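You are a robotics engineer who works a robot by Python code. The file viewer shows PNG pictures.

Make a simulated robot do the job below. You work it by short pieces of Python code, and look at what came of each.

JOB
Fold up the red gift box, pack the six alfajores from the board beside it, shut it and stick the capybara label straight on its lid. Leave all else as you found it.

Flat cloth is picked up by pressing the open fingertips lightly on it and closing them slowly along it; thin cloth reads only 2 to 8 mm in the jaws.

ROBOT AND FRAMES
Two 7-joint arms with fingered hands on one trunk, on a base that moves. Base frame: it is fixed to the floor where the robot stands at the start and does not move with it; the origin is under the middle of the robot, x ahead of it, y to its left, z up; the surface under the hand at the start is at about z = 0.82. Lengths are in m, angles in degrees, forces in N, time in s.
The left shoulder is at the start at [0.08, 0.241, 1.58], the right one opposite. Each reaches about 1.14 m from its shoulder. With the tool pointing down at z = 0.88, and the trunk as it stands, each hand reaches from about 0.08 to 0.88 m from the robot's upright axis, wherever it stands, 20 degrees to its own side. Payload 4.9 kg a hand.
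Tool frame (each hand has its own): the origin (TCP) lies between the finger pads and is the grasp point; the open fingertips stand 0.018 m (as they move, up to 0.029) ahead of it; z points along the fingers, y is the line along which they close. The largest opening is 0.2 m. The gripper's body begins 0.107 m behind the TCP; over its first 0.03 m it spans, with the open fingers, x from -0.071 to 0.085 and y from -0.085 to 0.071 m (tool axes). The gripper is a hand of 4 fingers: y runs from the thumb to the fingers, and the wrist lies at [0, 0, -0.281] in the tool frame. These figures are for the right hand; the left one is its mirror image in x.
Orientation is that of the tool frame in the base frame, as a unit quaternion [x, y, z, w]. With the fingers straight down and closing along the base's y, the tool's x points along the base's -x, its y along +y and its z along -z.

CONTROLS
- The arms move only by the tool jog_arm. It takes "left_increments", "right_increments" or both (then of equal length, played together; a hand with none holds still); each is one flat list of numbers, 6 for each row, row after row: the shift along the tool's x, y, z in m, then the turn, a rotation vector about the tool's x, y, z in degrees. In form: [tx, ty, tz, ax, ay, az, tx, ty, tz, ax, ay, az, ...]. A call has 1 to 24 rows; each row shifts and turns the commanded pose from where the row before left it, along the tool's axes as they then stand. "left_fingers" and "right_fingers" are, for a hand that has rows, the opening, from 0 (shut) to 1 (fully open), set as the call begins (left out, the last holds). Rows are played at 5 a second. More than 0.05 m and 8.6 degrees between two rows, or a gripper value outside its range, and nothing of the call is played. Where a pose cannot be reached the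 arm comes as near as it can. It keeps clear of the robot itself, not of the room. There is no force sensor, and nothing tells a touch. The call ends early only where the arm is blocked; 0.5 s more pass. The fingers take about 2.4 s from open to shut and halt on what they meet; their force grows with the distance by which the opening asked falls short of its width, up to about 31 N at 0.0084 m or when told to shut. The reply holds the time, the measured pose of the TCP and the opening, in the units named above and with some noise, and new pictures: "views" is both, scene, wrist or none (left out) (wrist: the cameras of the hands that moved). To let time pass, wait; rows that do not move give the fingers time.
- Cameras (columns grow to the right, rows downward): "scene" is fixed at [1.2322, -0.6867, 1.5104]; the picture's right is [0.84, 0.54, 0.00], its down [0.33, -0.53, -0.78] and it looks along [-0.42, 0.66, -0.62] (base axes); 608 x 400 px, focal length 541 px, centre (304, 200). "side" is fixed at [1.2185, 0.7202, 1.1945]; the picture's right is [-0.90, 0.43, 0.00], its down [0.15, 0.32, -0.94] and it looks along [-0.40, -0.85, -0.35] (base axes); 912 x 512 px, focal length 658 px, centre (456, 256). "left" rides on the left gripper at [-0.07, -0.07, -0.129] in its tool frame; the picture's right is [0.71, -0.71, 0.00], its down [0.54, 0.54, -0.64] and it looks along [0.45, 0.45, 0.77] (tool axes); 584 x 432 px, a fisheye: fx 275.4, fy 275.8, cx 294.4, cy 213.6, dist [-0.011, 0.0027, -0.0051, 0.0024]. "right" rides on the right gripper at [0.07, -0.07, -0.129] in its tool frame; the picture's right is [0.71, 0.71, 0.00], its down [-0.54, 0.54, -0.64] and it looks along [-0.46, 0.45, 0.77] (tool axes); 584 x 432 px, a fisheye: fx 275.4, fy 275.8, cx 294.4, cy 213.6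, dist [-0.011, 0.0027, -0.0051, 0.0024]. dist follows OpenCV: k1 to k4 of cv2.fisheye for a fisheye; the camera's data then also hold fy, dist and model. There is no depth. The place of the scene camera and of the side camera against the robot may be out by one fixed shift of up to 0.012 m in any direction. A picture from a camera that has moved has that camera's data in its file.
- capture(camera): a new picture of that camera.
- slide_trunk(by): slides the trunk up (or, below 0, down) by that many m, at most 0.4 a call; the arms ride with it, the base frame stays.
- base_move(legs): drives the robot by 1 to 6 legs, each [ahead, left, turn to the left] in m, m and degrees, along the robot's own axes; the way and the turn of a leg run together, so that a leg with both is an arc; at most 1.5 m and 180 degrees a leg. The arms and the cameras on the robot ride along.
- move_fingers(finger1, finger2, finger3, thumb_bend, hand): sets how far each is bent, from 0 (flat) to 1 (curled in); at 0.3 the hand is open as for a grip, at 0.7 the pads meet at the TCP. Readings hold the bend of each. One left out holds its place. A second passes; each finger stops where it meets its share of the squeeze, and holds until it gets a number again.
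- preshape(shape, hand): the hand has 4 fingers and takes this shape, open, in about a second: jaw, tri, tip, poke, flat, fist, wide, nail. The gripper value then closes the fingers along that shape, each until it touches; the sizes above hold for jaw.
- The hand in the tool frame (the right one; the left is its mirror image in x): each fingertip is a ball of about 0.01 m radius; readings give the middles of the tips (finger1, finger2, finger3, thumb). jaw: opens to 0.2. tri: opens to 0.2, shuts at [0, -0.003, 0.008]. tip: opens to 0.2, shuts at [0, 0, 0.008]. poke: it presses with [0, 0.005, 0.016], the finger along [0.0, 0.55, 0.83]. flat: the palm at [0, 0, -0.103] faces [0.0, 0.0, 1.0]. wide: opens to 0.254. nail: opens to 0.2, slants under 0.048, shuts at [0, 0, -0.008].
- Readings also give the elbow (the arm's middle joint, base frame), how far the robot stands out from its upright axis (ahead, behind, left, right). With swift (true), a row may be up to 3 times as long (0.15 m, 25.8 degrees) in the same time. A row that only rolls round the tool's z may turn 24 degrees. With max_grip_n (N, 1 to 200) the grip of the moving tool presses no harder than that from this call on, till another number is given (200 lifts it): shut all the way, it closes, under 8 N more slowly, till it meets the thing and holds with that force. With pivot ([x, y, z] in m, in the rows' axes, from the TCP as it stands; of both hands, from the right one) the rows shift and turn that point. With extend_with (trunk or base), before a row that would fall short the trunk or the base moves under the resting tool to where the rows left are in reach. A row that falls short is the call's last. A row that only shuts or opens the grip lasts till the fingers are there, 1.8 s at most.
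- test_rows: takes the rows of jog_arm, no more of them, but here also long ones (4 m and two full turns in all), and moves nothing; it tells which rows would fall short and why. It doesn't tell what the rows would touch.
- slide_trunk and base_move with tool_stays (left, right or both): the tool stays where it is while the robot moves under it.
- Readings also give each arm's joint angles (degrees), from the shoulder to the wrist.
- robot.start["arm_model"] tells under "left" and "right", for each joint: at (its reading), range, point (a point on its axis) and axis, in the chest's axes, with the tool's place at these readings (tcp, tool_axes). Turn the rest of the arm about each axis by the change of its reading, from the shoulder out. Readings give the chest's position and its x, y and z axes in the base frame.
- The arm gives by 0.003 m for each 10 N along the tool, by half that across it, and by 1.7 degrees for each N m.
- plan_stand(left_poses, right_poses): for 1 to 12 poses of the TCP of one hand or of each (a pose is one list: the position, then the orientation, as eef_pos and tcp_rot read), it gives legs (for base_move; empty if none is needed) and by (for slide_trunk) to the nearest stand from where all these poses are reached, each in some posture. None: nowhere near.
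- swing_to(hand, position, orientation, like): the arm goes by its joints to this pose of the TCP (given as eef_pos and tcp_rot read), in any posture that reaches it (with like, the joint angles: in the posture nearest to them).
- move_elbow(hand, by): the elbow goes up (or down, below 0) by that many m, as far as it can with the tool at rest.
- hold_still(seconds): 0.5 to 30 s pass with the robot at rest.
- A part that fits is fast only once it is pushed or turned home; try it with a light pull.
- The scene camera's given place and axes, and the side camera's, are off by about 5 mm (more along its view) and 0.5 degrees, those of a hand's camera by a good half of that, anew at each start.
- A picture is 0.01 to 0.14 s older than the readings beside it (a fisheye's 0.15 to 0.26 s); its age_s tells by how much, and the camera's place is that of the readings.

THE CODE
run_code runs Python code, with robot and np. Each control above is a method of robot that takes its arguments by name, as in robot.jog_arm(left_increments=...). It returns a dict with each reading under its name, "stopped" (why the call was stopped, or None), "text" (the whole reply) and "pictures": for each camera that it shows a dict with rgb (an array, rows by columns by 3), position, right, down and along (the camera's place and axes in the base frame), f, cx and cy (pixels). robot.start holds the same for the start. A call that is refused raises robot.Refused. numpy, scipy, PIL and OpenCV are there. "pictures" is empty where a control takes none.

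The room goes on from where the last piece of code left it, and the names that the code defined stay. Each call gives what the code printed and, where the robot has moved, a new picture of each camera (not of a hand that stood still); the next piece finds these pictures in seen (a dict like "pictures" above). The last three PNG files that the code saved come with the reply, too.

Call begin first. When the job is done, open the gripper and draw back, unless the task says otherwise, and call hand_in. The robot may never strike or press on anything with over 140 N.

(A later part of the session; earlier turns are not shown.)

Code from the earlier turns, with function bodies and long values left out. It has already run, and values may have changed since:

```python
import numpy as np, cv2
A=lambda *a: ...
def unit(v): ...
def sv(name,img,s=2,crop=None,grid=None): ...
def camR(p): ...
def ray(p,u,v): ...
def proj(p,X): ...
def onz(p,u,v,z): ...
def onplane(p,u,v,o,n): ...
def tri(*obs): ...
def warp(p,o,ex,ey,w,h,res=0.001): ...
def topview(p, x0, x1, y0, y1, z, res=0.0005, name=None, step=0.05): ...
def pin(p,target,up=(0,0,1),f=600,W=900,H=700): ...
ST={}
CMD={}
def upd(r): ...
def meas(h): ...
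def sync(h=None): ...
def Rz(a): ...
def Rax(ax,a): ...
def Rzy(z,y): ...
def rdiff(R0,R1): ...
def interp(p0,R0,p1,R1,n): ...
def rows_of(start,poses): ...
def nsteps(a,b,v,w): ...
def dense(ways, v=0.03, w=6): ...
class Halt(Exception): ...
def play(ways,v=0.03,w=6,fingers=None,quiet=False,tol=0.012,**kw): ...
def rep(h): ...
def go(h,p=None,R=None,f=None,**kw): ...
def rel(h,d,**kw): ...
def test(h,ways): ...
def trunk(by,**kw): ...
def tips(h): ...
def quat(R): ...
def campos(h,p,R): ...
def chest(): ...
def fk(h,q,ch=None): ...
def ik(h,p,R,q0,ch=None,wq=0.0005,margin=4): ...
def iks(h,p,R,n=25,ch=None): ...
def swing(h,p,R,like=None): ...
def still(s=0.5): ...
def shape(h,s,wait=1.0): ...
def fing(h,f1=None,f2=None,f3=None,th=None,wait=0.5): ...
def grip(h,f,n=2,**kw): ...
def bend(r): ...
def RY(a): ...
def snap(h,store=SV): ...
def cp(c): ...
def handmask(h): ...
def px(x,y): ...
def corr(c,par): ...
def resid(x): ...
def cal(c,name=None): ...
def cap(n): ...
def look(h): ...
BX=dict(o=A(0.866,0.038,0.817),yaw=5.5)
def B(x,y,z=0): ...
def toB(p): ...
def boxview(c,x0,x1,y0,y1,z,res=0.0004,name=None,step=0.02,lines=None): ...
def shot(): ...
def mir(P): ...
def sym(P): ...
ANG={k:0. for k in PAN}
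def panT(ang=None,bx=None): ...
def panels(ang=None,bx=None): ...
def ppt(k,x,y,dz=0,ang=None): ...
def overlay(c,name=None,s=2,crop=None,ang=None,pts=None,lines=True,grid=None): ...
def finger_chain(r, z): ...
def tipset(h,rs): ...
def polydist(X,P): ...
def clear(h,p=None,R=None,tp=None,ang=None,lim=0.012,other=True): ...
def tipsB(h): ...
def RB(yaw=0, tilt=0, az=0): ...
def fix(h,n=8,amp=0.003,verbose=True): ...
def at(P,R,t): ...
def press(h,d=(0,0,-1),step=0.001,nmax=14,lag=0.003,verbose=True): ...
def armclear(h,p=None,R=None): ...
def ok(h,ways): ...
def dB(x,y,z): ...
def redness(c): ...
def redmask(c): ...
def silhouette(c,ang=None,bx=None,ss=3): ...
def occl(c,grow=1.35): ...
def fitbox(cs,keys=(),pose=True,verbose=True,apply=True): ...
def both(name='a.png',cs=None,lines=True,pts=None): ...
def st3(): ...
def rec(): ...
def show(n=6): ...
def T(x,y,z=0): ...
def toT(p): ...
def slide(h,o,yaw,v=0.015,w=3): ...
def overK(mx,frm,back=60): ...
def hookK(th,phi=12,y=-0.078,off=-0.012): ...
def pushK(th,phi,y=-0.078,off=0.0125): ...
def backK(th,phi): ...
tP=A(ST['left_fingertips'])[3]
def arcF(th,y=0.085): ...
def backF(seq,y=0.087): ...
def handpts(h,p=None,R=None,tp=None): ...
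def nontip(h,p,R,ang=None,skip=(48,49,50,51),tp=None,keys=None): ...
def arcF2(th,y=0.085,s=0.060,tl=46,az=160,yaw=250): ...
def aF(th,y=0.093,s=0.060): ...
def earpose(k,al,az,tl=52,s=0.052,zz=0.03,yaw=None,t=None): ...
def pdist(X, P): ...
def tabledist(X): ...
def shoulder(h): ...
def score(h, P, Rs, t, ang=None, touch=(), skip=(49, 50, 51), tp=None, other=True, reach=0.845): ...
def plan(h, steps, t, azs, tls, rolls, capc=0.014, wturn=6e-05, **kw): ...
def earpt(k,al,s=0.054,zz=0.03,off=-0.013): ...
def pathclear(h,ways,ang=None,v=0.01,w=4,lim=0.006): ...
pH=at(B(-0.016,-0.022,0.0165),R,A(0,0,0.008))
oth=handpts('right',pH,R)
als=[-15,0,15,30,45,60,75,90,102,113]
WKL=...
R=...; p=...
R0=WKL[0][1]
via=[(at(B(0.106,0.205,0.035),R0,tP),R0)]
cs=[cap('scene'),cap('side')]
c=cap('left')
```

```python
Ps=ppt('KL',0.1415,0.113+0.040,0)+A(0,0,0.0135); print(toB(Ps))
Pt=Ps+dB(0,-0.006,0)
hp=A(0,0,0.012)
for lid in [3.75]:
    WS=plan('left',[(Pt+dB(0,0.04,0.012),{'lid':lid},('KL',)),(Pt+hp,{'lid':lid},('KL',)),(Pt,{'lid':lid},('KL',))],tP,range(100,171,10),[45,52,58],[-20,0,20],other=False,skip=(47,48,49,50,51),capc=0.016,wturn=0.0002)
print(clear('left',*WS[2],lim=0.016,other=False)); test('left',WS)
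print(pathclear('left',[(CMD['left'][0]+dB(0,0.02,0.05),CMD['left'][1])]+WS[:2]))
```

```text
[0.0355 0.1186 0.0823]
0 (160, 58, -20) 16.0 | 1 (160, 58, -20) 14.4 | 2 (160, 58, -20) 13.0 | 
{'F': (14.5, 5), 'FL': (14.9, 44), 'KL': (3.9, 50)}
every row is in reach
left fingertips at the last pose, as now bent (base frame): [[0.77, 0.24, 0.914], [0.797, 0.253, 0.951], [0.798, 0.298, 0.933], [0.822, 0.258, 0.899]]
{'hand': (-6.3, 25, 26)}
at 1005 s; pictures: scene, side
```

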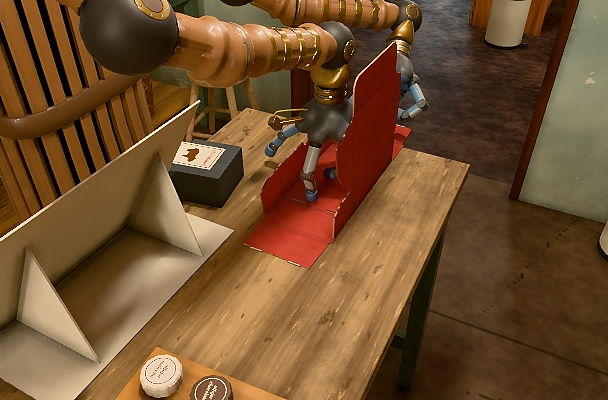

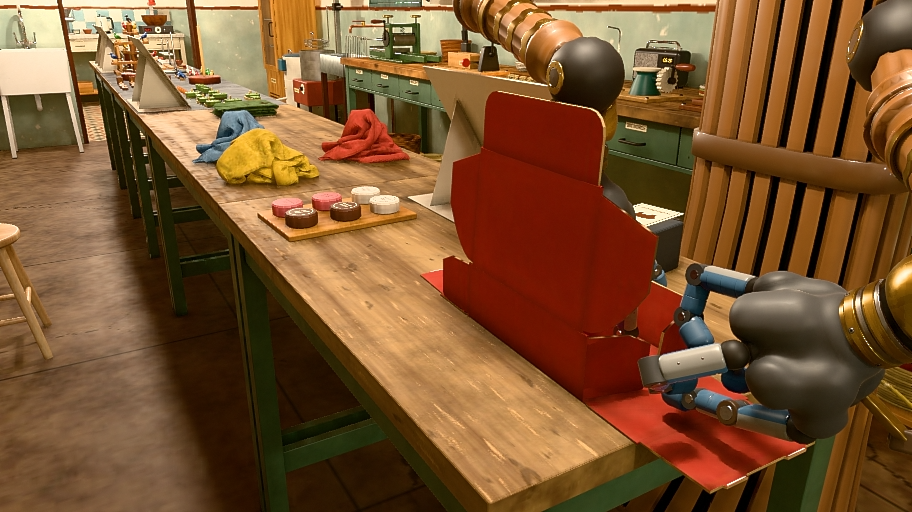

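```python
p,R=meas('right')
go('right',p+A(0,0,0.012),v=0.005,tol=0.02,quiet=True)
R=RB(0,0,0); p1=at(B(-0.022,-0.03,0.11),R,A(0,0,0.008)); p2=at(B(-0.07,-0.05,0.19),R,A(0,0,0.008))
print(pathclear('right',[(p1,R),(p2,R)]),armclear('right',p2,R)); ok('right',[(p1,R),(p2,R)])
play({'right':[(p1,R),(p2,R)]},v=0.02)
fing('right',f1=0.6,f2=0.6,f3=0.3,th=0.6,wait=1.5); print(tipsB('right').round(1))
Pt=Ps+dB(0.003,-0.004,0)
WS=plan('left',[(Pt+dB(-0.01,0.04,0.012),{},('KL',)),(Pt+hp,{},('KL',)),(Pt,{},('KL',))],tP,range(100,131,10),[48,54,60],[-20,0,20],skip=(47,48,49,50,51),capc=0.016,wturn=0.0002)
print(clear('left',*WS[2],lim=0.016)); 
via=[(CMD['left'][0]+dB(0,0.02,0.05),CMD['left'][1])]
print(pathclear('left',via+WS[:2])); test('left',via+WS)
```

```text
{} {'q': [22.0, 52.0, -104.0, 111.0, 50.0, -92.0, 4.0], 'e': np.float64(0.0), 'card': 0.161, 'elbow': [0.76, -0.33, 1.31]}
right t 1008.8 p [0.7284 0.0887 1.0148] err mm [-1.2  0.2 -0.2] rot 0.2 gap 0.1491 q [22.3, 51.7, -104.5, 111.2, 49.2, -92.4, 4.7]
[[-106.1  -49.6  189.4]
 [ -70.4  -14.8  189. ]
 [  38.   -50.   189.2]
 [ -72.1  -84.3  189.3]]
0 (130, 60, 0) 19.7 | 1 (130, 60, 0) 3.0 | 2 (130, 60, 0) 9.3 | 
{'KL': (2.9, 50), 'DL': (10.8, 35)}
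{'DL': (4.5, 22, 23)}
every row is in reach
left fingertips at the last pose, as now bent (base frame): [[0.773, 0.265, 0.922], [0.809, 0.277, 0.952], [0.82, 0.314, 0.922], [0.825, 0.261, 0.899]]
at 1011 s; pictures: scene, right, side
```

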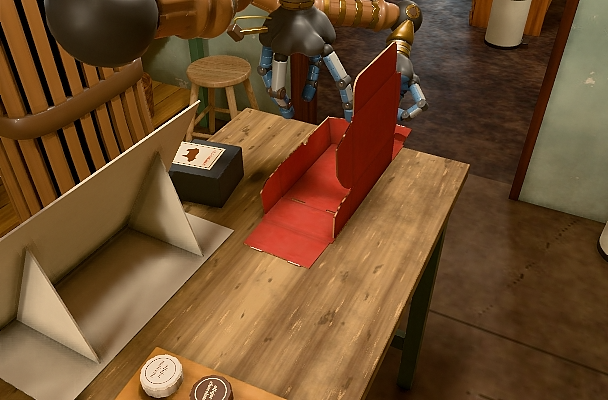

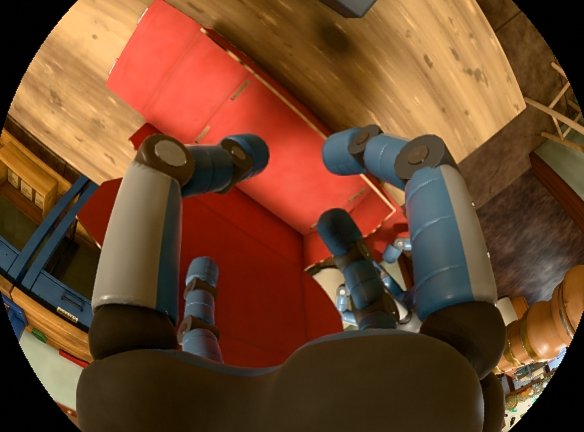

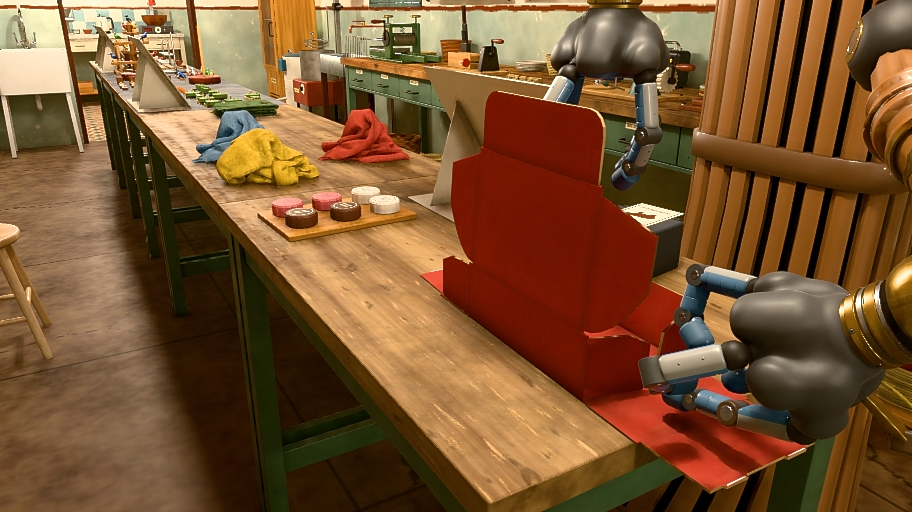

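```python
Rs_=WS[2][1]; Pt=Ps+dB(-0.001,-0.003,0)
w=via+[(at(Pt+dB(-0.012,0.04,0.010),Rs_,tP),Rs_),(at(Pt+dB(0,0,0.005),Rs_,tP),Rs_)]
print(pathclear('left',w,lim=0.008)); ok('left',w); play({'left':w},v=0.012,w=4)
press('left',step=0.001,nmax=9,lag=0.002)
cs=[cap('scene'),cap('side')]; fitbox(cs,['K','lid','KL']); both('a.png',cs)
u,v=proj(cs[1],Ps).astype(int); overlay(cs[1],'b.png',6,(u-70,v-55,u+70,v+55),lines=False,pts=tips('left'))
```

```text
{}
left t 1016.0 p [0.8155 0.2658 0.9099] err mm [-0.6 -0.7  0.6] rot 0.2 gap 0.0 q [-6.6, -14.0, 30.1, 94.4, 68.2, -73.2, -89.5]
left lags [ 0.3 -1.1  0.1  0.4 -0.3 -0.4 -0.1  0.5  0.6] tips [[-17.9, 123.5, 102.8], [18.9, 132.9, 132.2], [33.5, 168.9, 102.7], [34.4, 115.3, 81.5]]
fit cost 2927->1657 shift mm [ 0. -1.] o [0.7957 0.1426 0.817 ] yaw 4.00 {'K': np.float64(91.5), 'lid': np.float64(3.75), 'KL': np.float64(82.0)}
at 1026 s; pictures: scene, left, side, a.png, b.png
```

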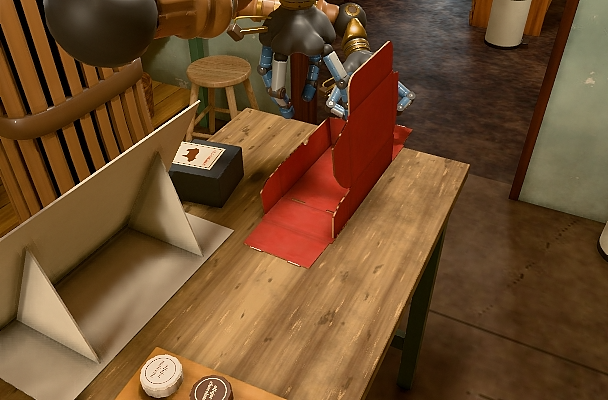

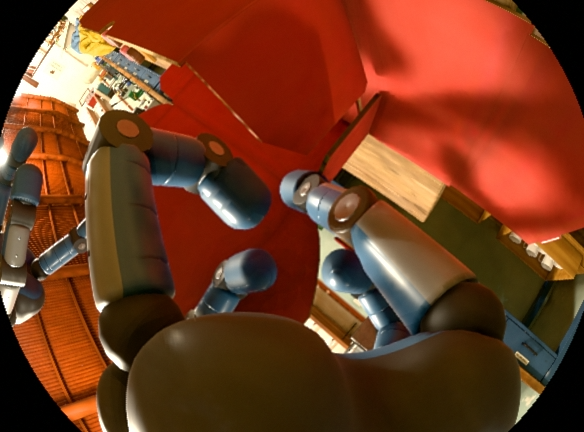

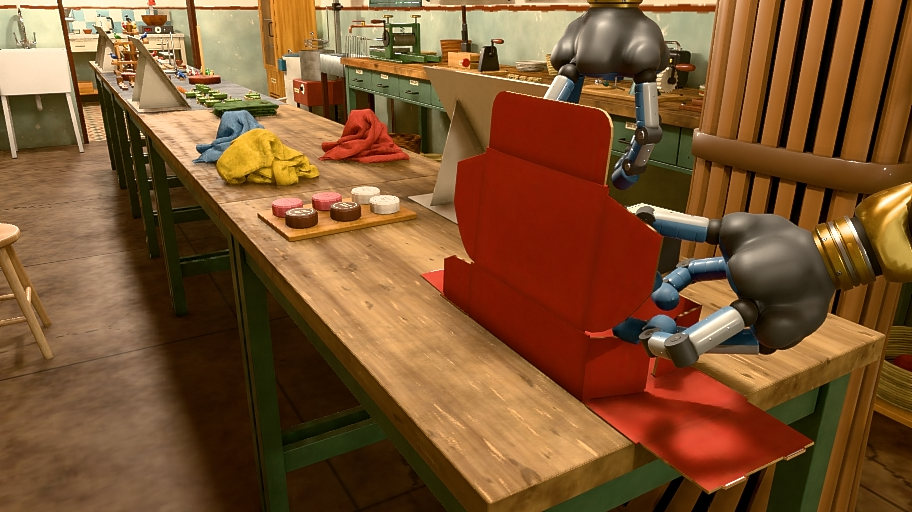

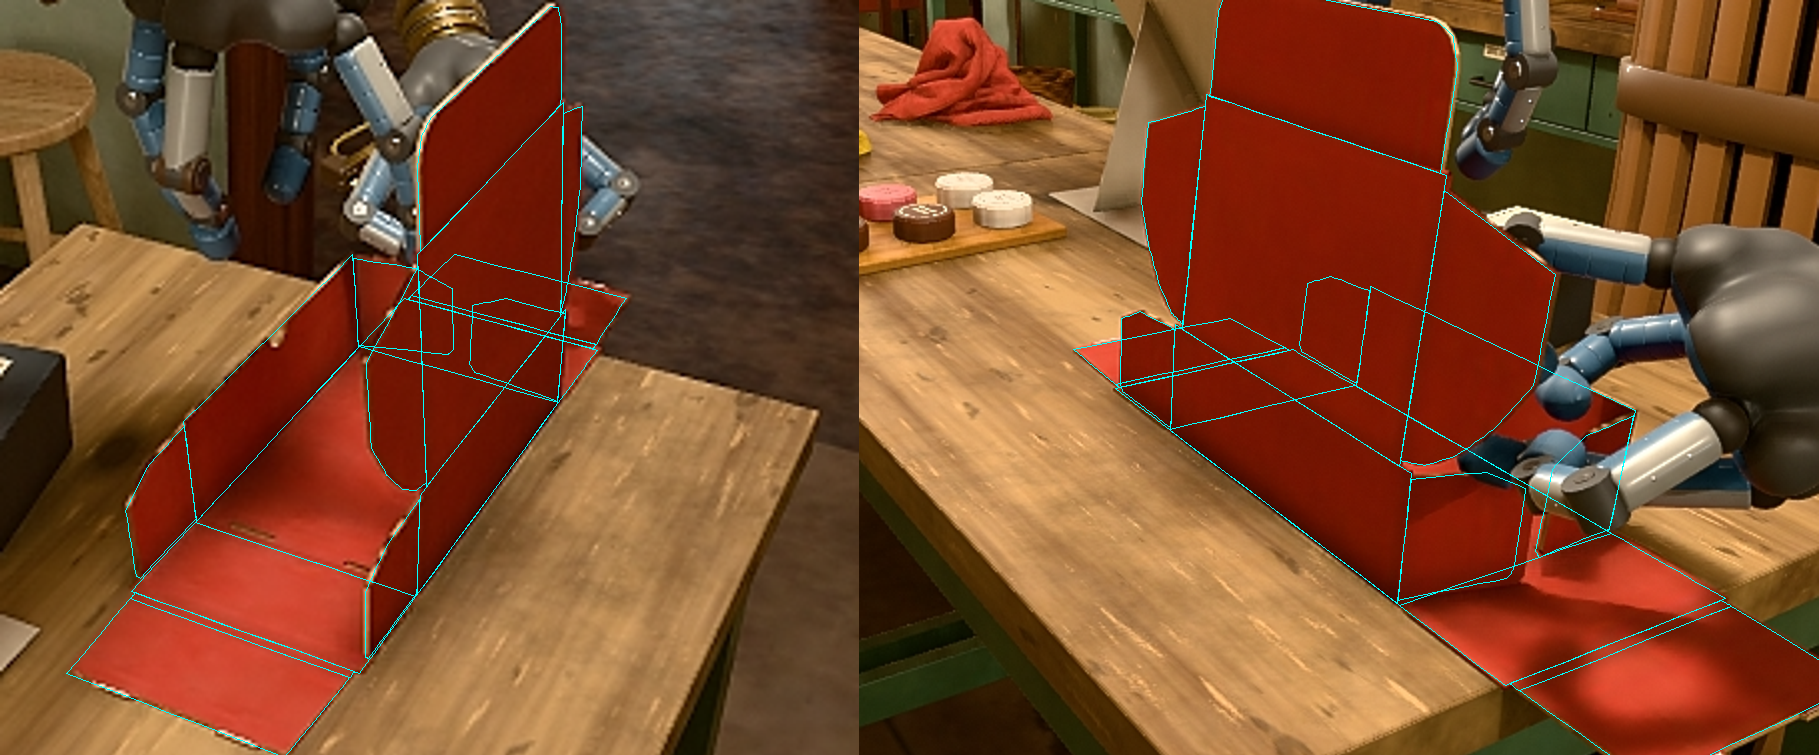

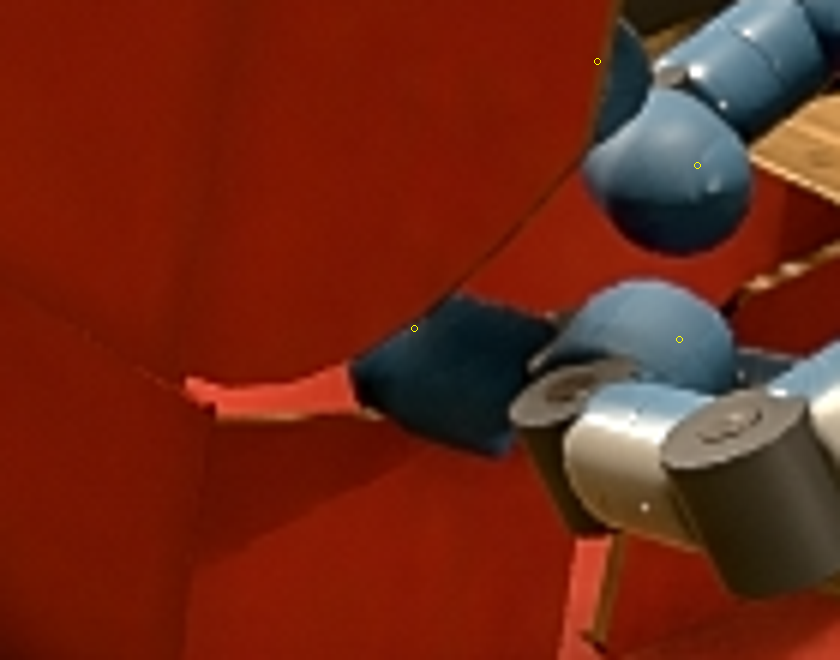

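```python
t3=A(ST['right_fingertips'][2]); Rr=CMD['right'][1]
def lidpush(a,y=-0.03,d=0.118): return at(ppt('lid',0.147+d,y,0.013,ang={'lid':a}),Rr,t3),Rr
w=[lidpush(a) for a in [8,4,0,-4,-8,-12]]
print([clear('right',*lidpush(a),ang={'lid':a}) for a in (4,-12,-28)]); ok('right',w+[lidpush(-28)])
play({'right':w},v=0.005); still(0.5)
ANG['lid']=-11; cs=[cap('scene'),cap('side')]; fitbox(cs,['K','lid','T','DL']); both('a.png',cs)
```

```text
[{'lid': (-1.9, 35), 'T': (-0.5, 35)}, {'lid': (1.5, 38), 'T': (5.1, 35)}, {'lid': (1.5, 38), 'T': (10.9, 35)}]
right t 1028.8 p [0.7702 0.1101 1.0176] err mm [-0.2  0.2  0.8] rot 0.2 gap 0.0345 q [18.6, 53.3, -100.0, 104.6, 52.1, -90.9, 0.6]
fit cost 19195->1446 shift mm [23. -6.] o [0.8187 0.1366 0.817 ] yaw 14.20 {'K': np.float64(91.5), 'lid': np.float64(2.0), 'T': np.float64(-3.5), 'DL': np.float64(55.0)}
at 1030 s; pictures: scene, right, side, a.png
```

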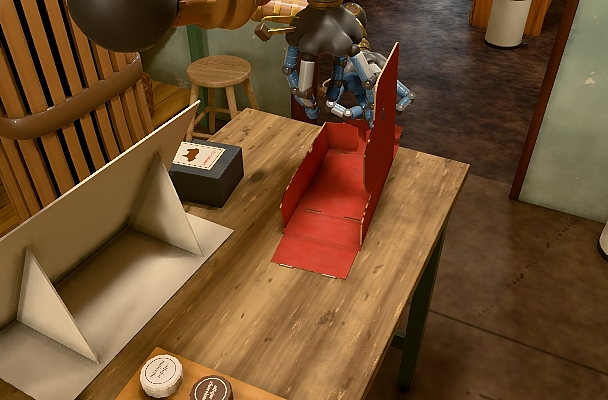

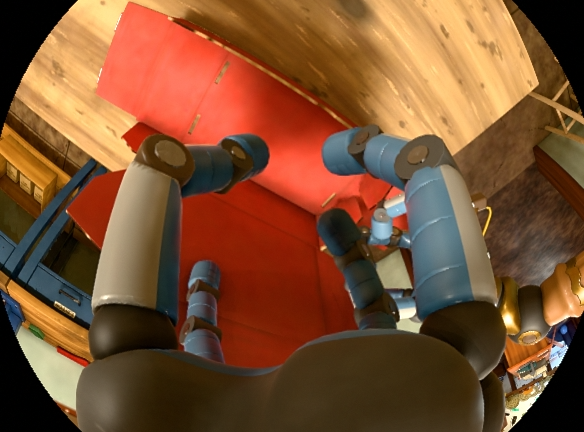

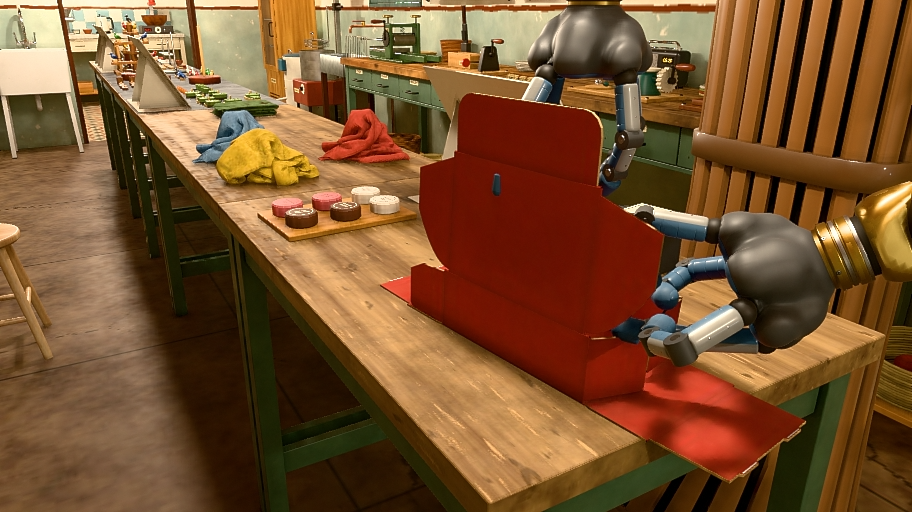

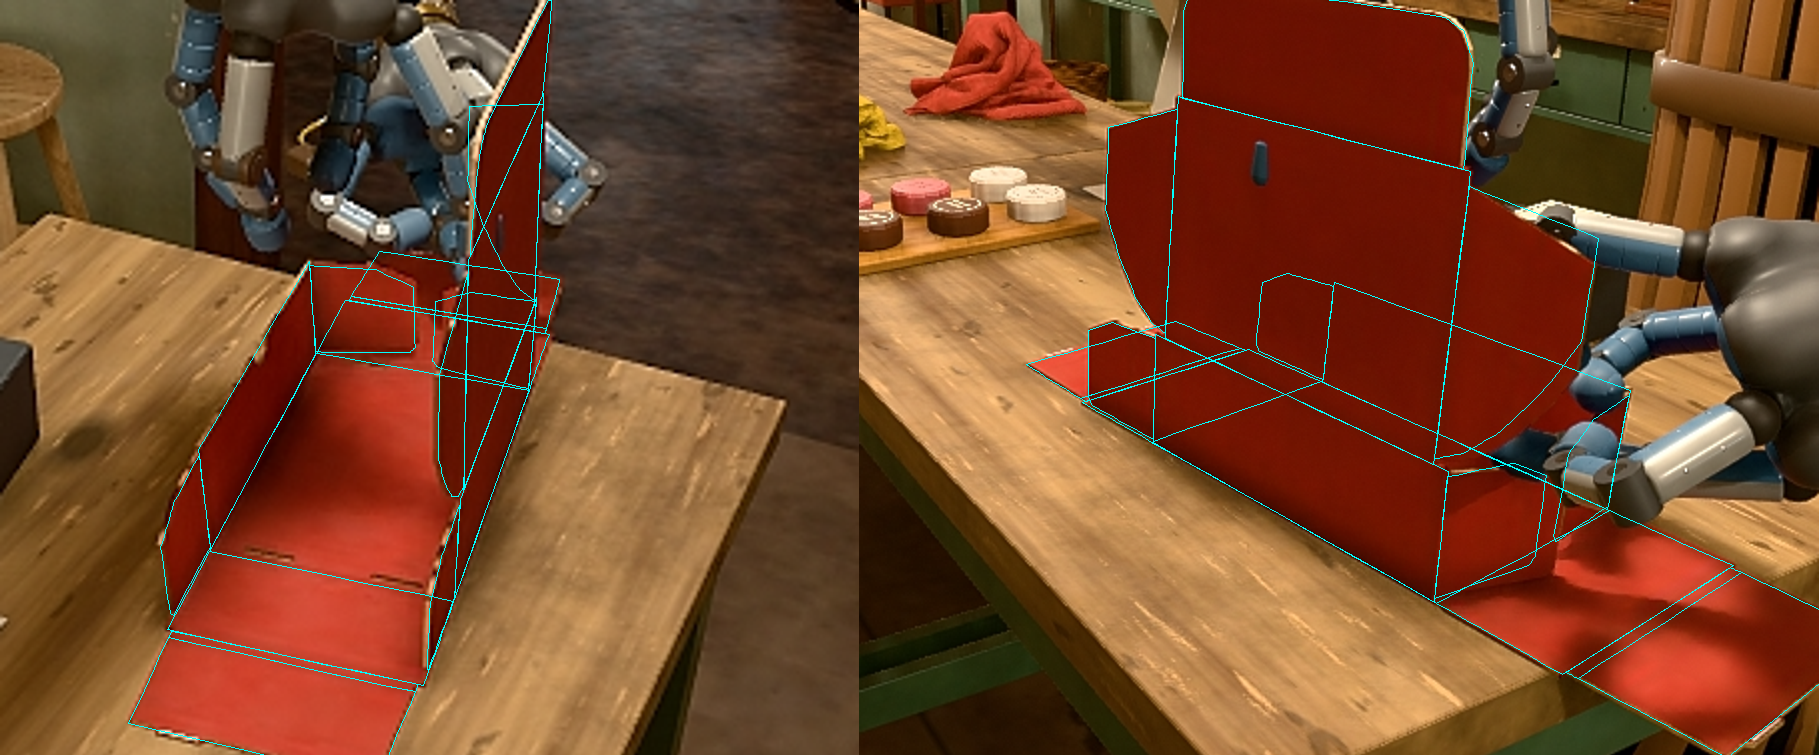

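```python
rel('right',dB(-0.025,0,0),v=0.008); still(0.5)
ANG.update(DL=10,T=0,lid=3,KL=74); cs=[cap('scene'),cap('side')]; fitbox(cs,['K','lid','KL','DL','F']); print(toT(BX['o']))
print(tipsB('left').round(1), toB(ppt('KL',0.1415,0.153)))
for yaw in [20,35,50]:
    Rr=RB(yaw,0,0)
    print(yaw,[clear('right',*lidpush(a,0.08),ang={'lid':a}) for a in (8,-12,-28)]); test('right',[lidpush(a,0.08) for a in (8,-28)])
both('a.png',cs)
```

```text
right t 1031.0 p [0.7473 0.1025 1.0162] err mm [ 1.1 -1.3 -0.6] rot 0.2 gap 0.0345 q [19.9, 52.3, -101.8, 108.0, 50.6, -92.0, 2.9]
fit cost 2174->1851 shift mm [ 0.5 -0.5] o [0.8192 0.1361 0.817 ] yaw 14.20 {'K': np.float64(92.5), 'lid': np.float64(0.5), 'KL': np.float64(74.0), 'DL': np.float64(8.5), 'F': np.float64(85.0)}
[-0.0427  0.1022  0.    ]
[[-16.8 137.7 104.6]
 [ 21.1 140.6 133.9]
 [ 41.8 173.5 104.5]
 [ 32.3 120.4  82.1]] [0.0332 0.124  0.0668]
20 [{'lid': (-4.8, 35), 'DL': (11.9, 35), 'T': (-2.7, 35), 'hand': 21.6}, {'lid': (0.2, 38), 'T': (3.7, 35), 'hand': 42.7}, {'lid': (0.3, 38), 'T': (9.4, 35), 'hand': 28.6}]
every row is in reach
right fingertips at the last pose, as now bent (base frame): [[0.788, 0.159, 1.003], [0.798, 0.208, 1.003], [0.908, 0.241, 1.003], [0.837, 0.15, 1.003]]
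35 [{'lid': (-4.9, 35), 'DL': (11.9, 35), 'T': (-2.8, 35), 'hand': 21.3}, {'lid': (0.3, 38), 'T': (3.5, 35), 'hand': 42.5}, {'lid': (0.3, 38), 'T': (9.3, 35)}]
every row is in reach
right fingertips at the last pose, as now bent (base frame): [[0.813, 0.131, 1.003], [0.81, 0.181, 1.003], [0.908, 0.241, 1.003], [0.863, 0.135, 1.003]]
50 [{'lid': (-5.1, 35), 'DL': (11.9, 35), 'T': (-2.9, 35), 'hand': 21.0}, {'lid': (0.5, 38), 'T': (3.4, 35), 'hand': 42.2}, {'lid': (0.5, 38), 'T': (9.1, 35)}]
every row is in reach
right fingertips at the last pose, as now bent (base frame): [[0.845, 0.111, 1.003], [0.829, 0.158, 1.003], [0.908, 0.241, 1.003], [0.892, 0.127, 1.003]]
at 1031 s; pictures: scene, right, side, a.png
```

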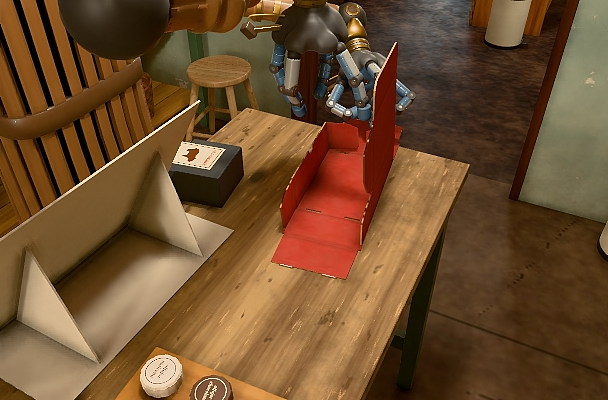

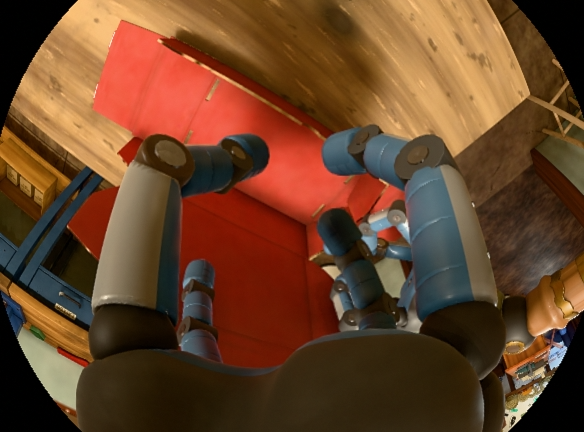

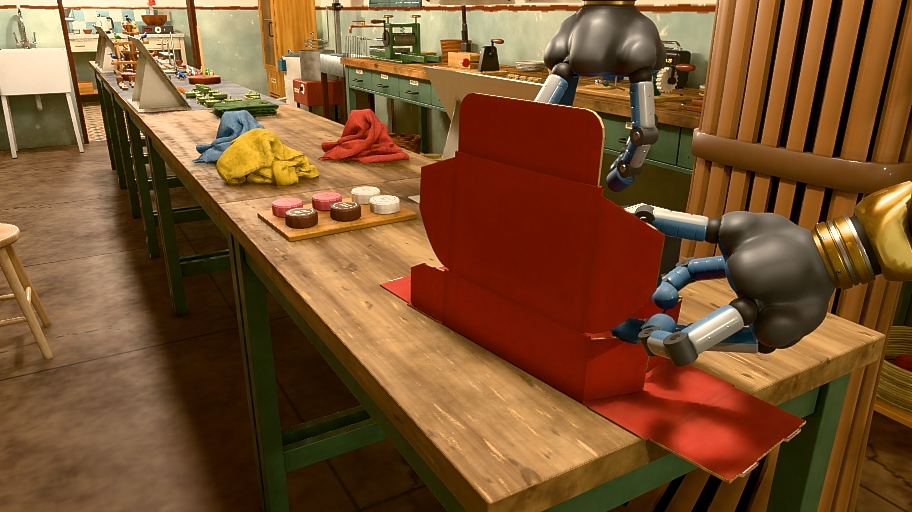

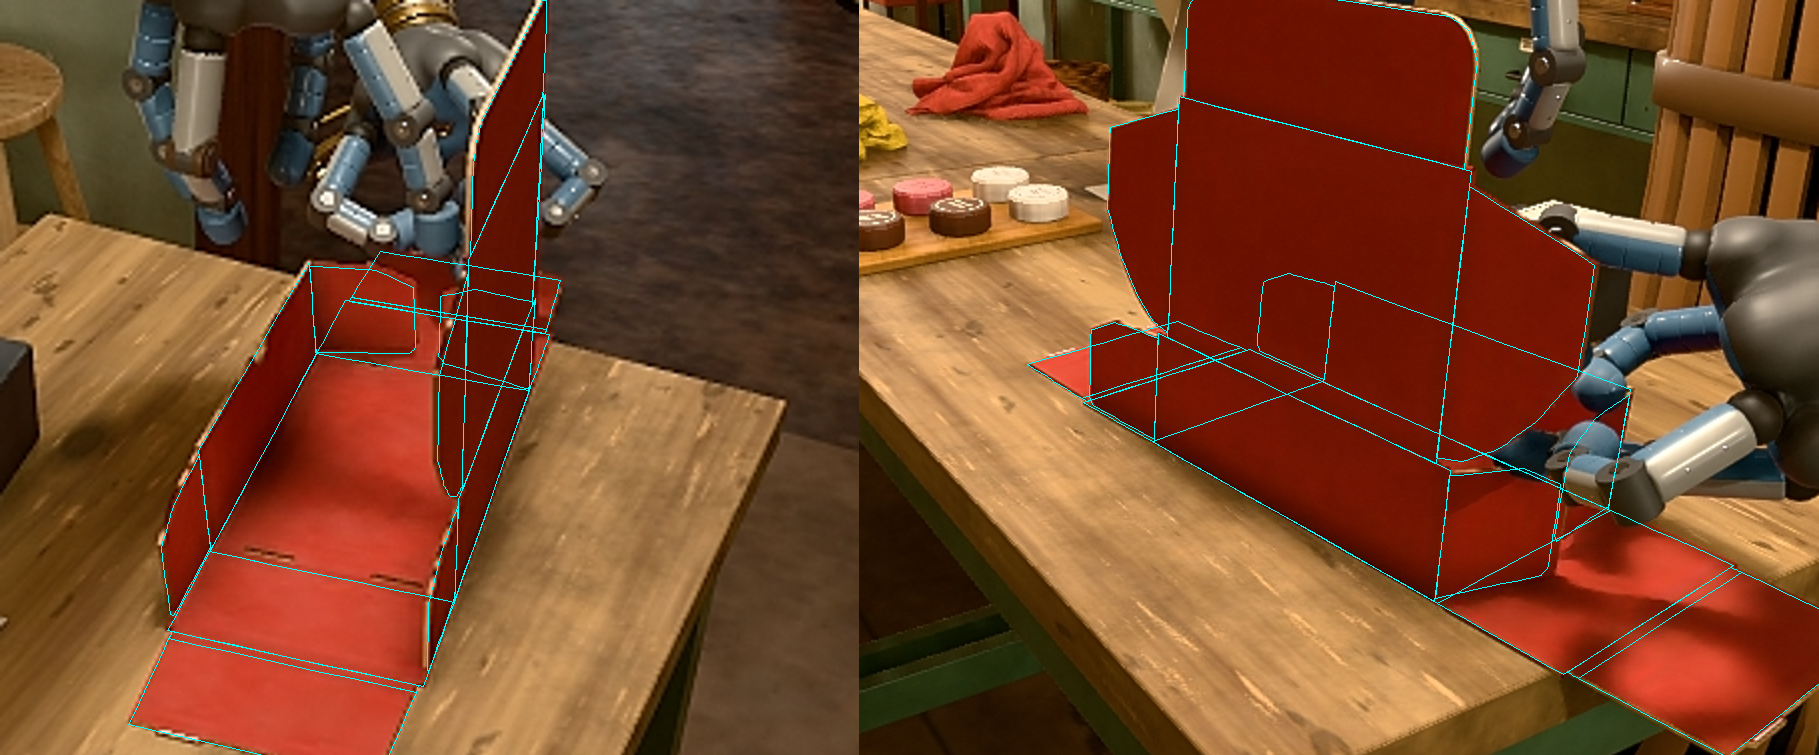

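```python
Rr=RB(30,0,0)
p0,_=lidpush(12,0.088)
w=[(p0+dB(-0.01,-0.03,0),Rr),(p0,Rr)]
print(pathclear('right',w)); play({'right':w},v=0.015,w=4,quiet=True)
play({'right':[lidpush(a,0.088) for a in [4,0,-5,-10]]},v=0.004); still(0.5)
ANG['lid']=-6; cs=[cap('scene'),cap('side')]; fitbox(cs,['K','lid']); both('a.png',cs); print(tipsB('right').round(1)[2])
```

```text
{'hand': (12.6, 13, 14)}
right t 1037.7 p [0.7923 0.1622 1.0181] err mm [ 0.9 -1.3  1.1] rot 0.4 gap 0.0345 q [8.8, 61.7, -101.2, 95.8, 60.5, -83.1, -37.0]
fit cost 3168->2514 shift mm [0. 0.] o [0.8192 0.1361 0.817 ] yaw 14.50 {'K': np.float64(92.0), 'lid': np.float64(-7.0)}
[ 68.6  81.9 189.6]
at 1039 s; pictures: scene, right, side, a.png
```

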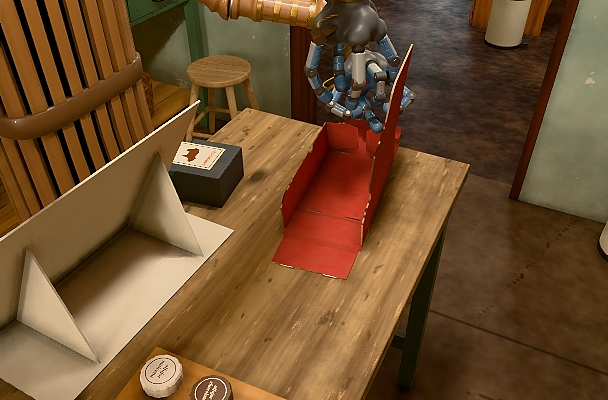

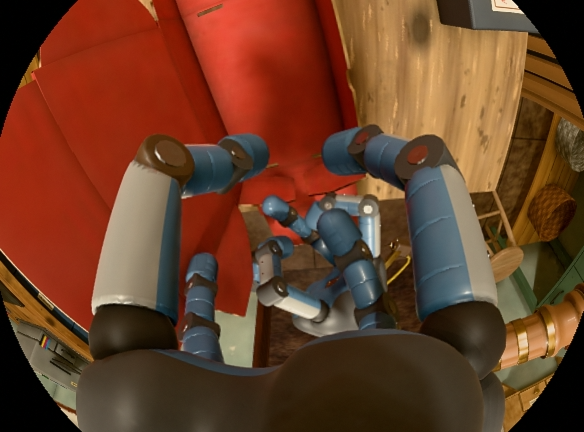

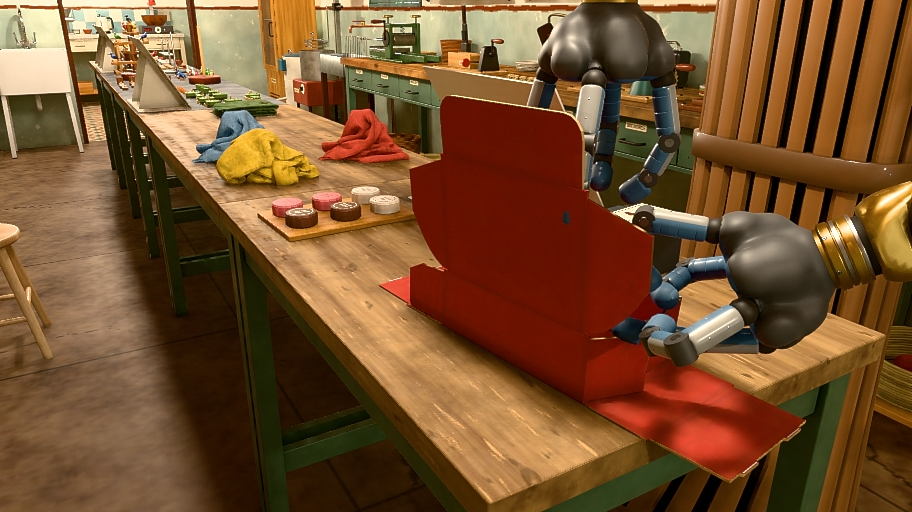

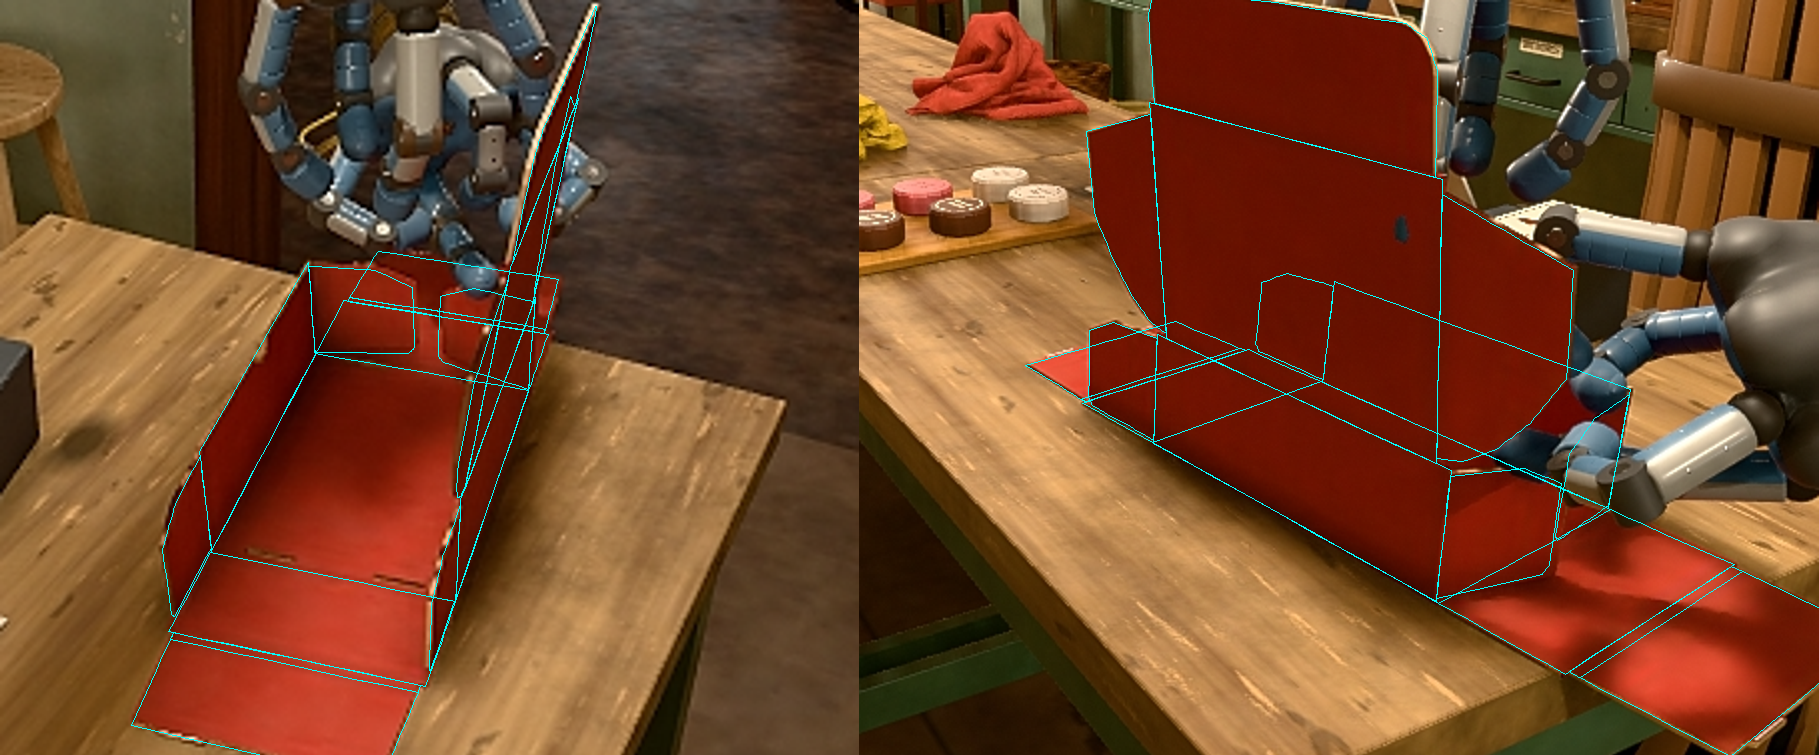

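```python
y0=BX['yaw']
for seq in [[-15,-20],[-26,-33]]:
    play({'right':[lidpush(a,0.09) for a in seq]},v=0.004,quiet=True); still(0.5)
    ANG['lid']=seq[-1]+3; cs=[cap('scene'),cap('side')]; fitbox(cs,['K','lid'])
    if abs(BX['yaw']-y0)>2.5 or ANG['lid']>seq[-1]+9: print('stop'); break
both('a.png',cs); print(tipsB('right').round(1)[2])
```

```text
fit cost 33390->2311 shift mm [40.5 -5.5] o [0.8597 0.1306 0.817 ] yaw 31.60 {'K': np.float64(91.0), 'lid': np.float64(-15.0)}
stop
[ 90.2  76.  187.6]
at 1041 s; pictures: scene, right, side, a.png
```

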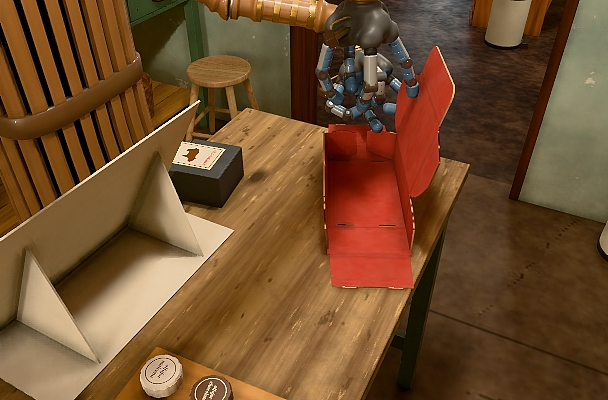

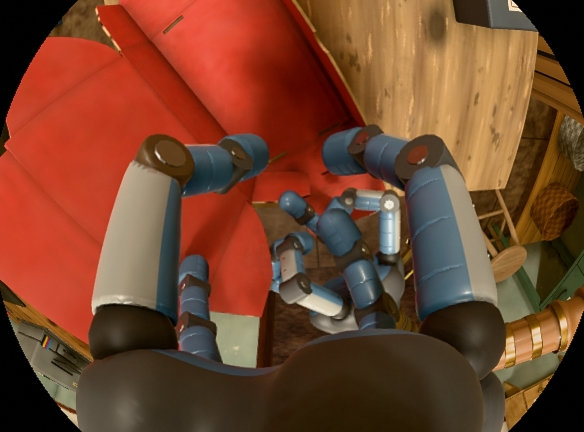

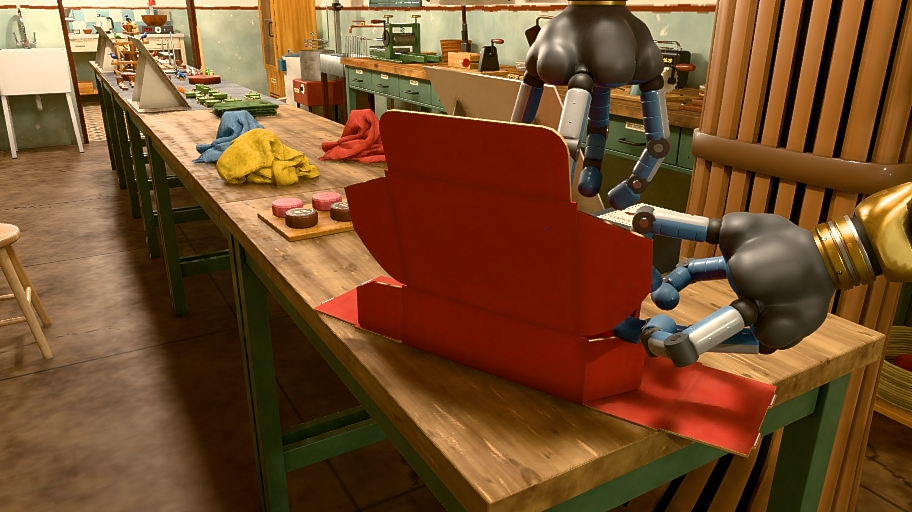

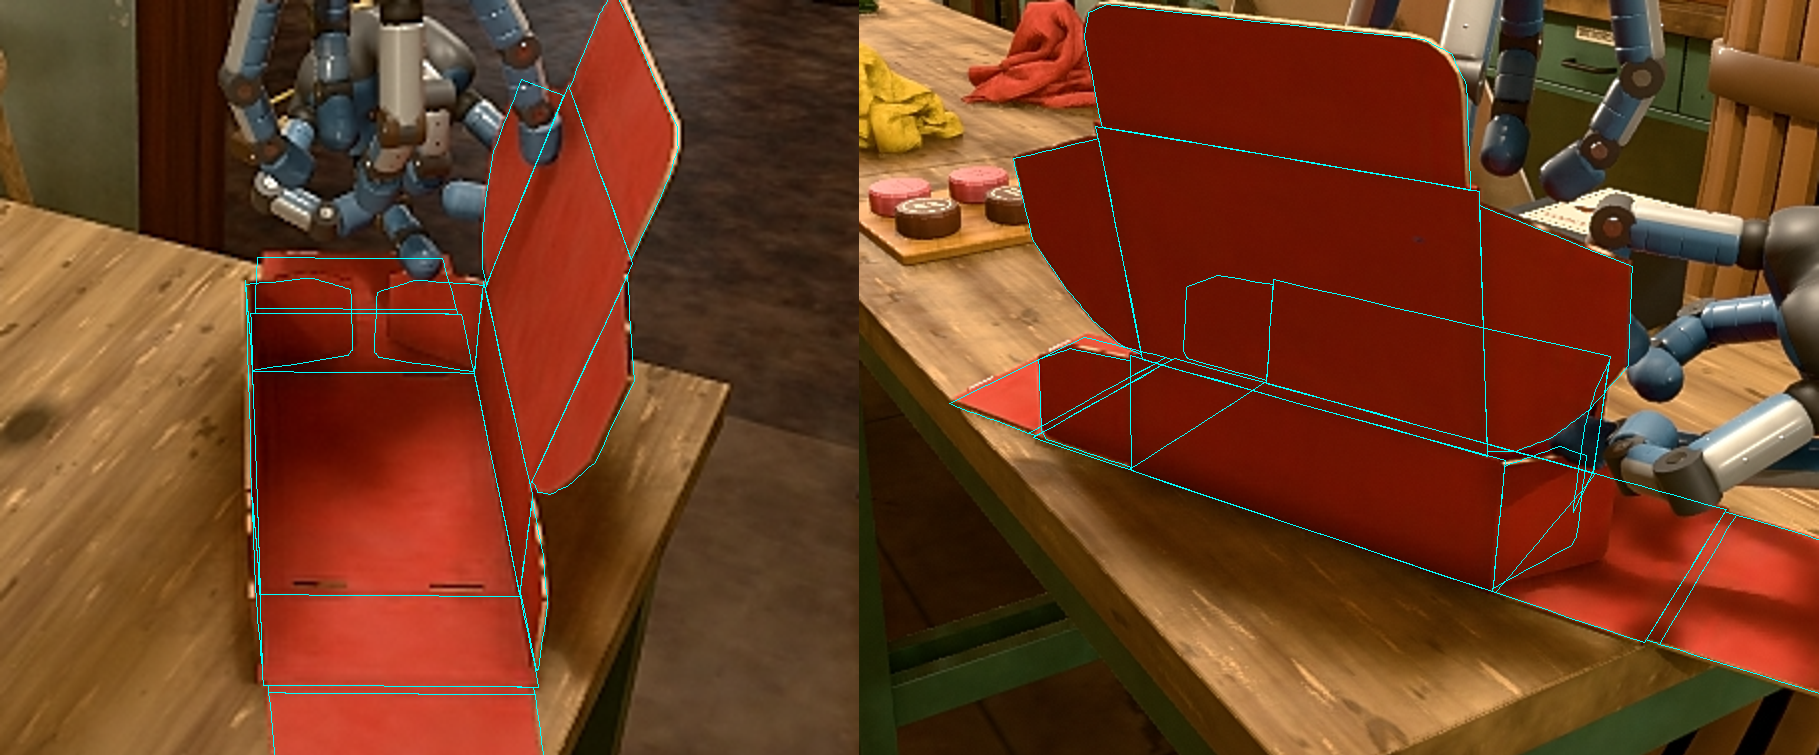

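```python
print(toT(BX['o']))
ANG['KL']=57
p,R=CMD['right']; go('right',p+dB(-0.02,-0.01,0.0),v=0.006,quiet=True); still(0.5)
cs=[cap('scene'),cap('side')]; fitbox(cs,['K','lid','DL'])
go('right',CMD['right'][0]+dB(-0.02,-0.05,0.02),v=0.015,quiet=True)
rel('left',[0,0,0.010],v=0.004,quiet=True); rel('left',Rz(4)@A(-0.02,0.04,0.005),v=0.01); still(1.0)
cs=[cap('scene'),cap('side')]; fitbox(cs,['K','lid','DL','KL','FL','F']); both('a.png',cs)
c=cap('right'); overlay(c,'b.png',2)
```

```text
[-0.0029  0.0928  0.    ]
fit cost 10877->4931 shift mm [0.5 0. ] o [0.8602 0.1306 0.817 ] yaw 31.00 {'K': np.float64(92.5), 'lid': np.float64(-5.25), 'DL': np.float64(16.5)}
left t 1046.7 p [0.7933 0.3047 0.9141] err mm [-0.1 -0.3 -1.2] rot 0.3 gap 0.0 q [-4.8, -13.5, 34.8, 94.0, 68.7, -79.1, -92.1]
fit cost 4347->4166 shift mm [0. 0.] o [0.8602 0.1306 0.817 ] yaw 31.00 {'K': np.float64(92.5), 'lid': np.float64(-5.25), 'DL': np.float64(12.0), 'KL': np.float64(49.5), 'FL': np.float64(72.5), 'F': np.float64(85.5)}
at 1048 s; pictures: scene, right, left, side, a.png, b.png
```

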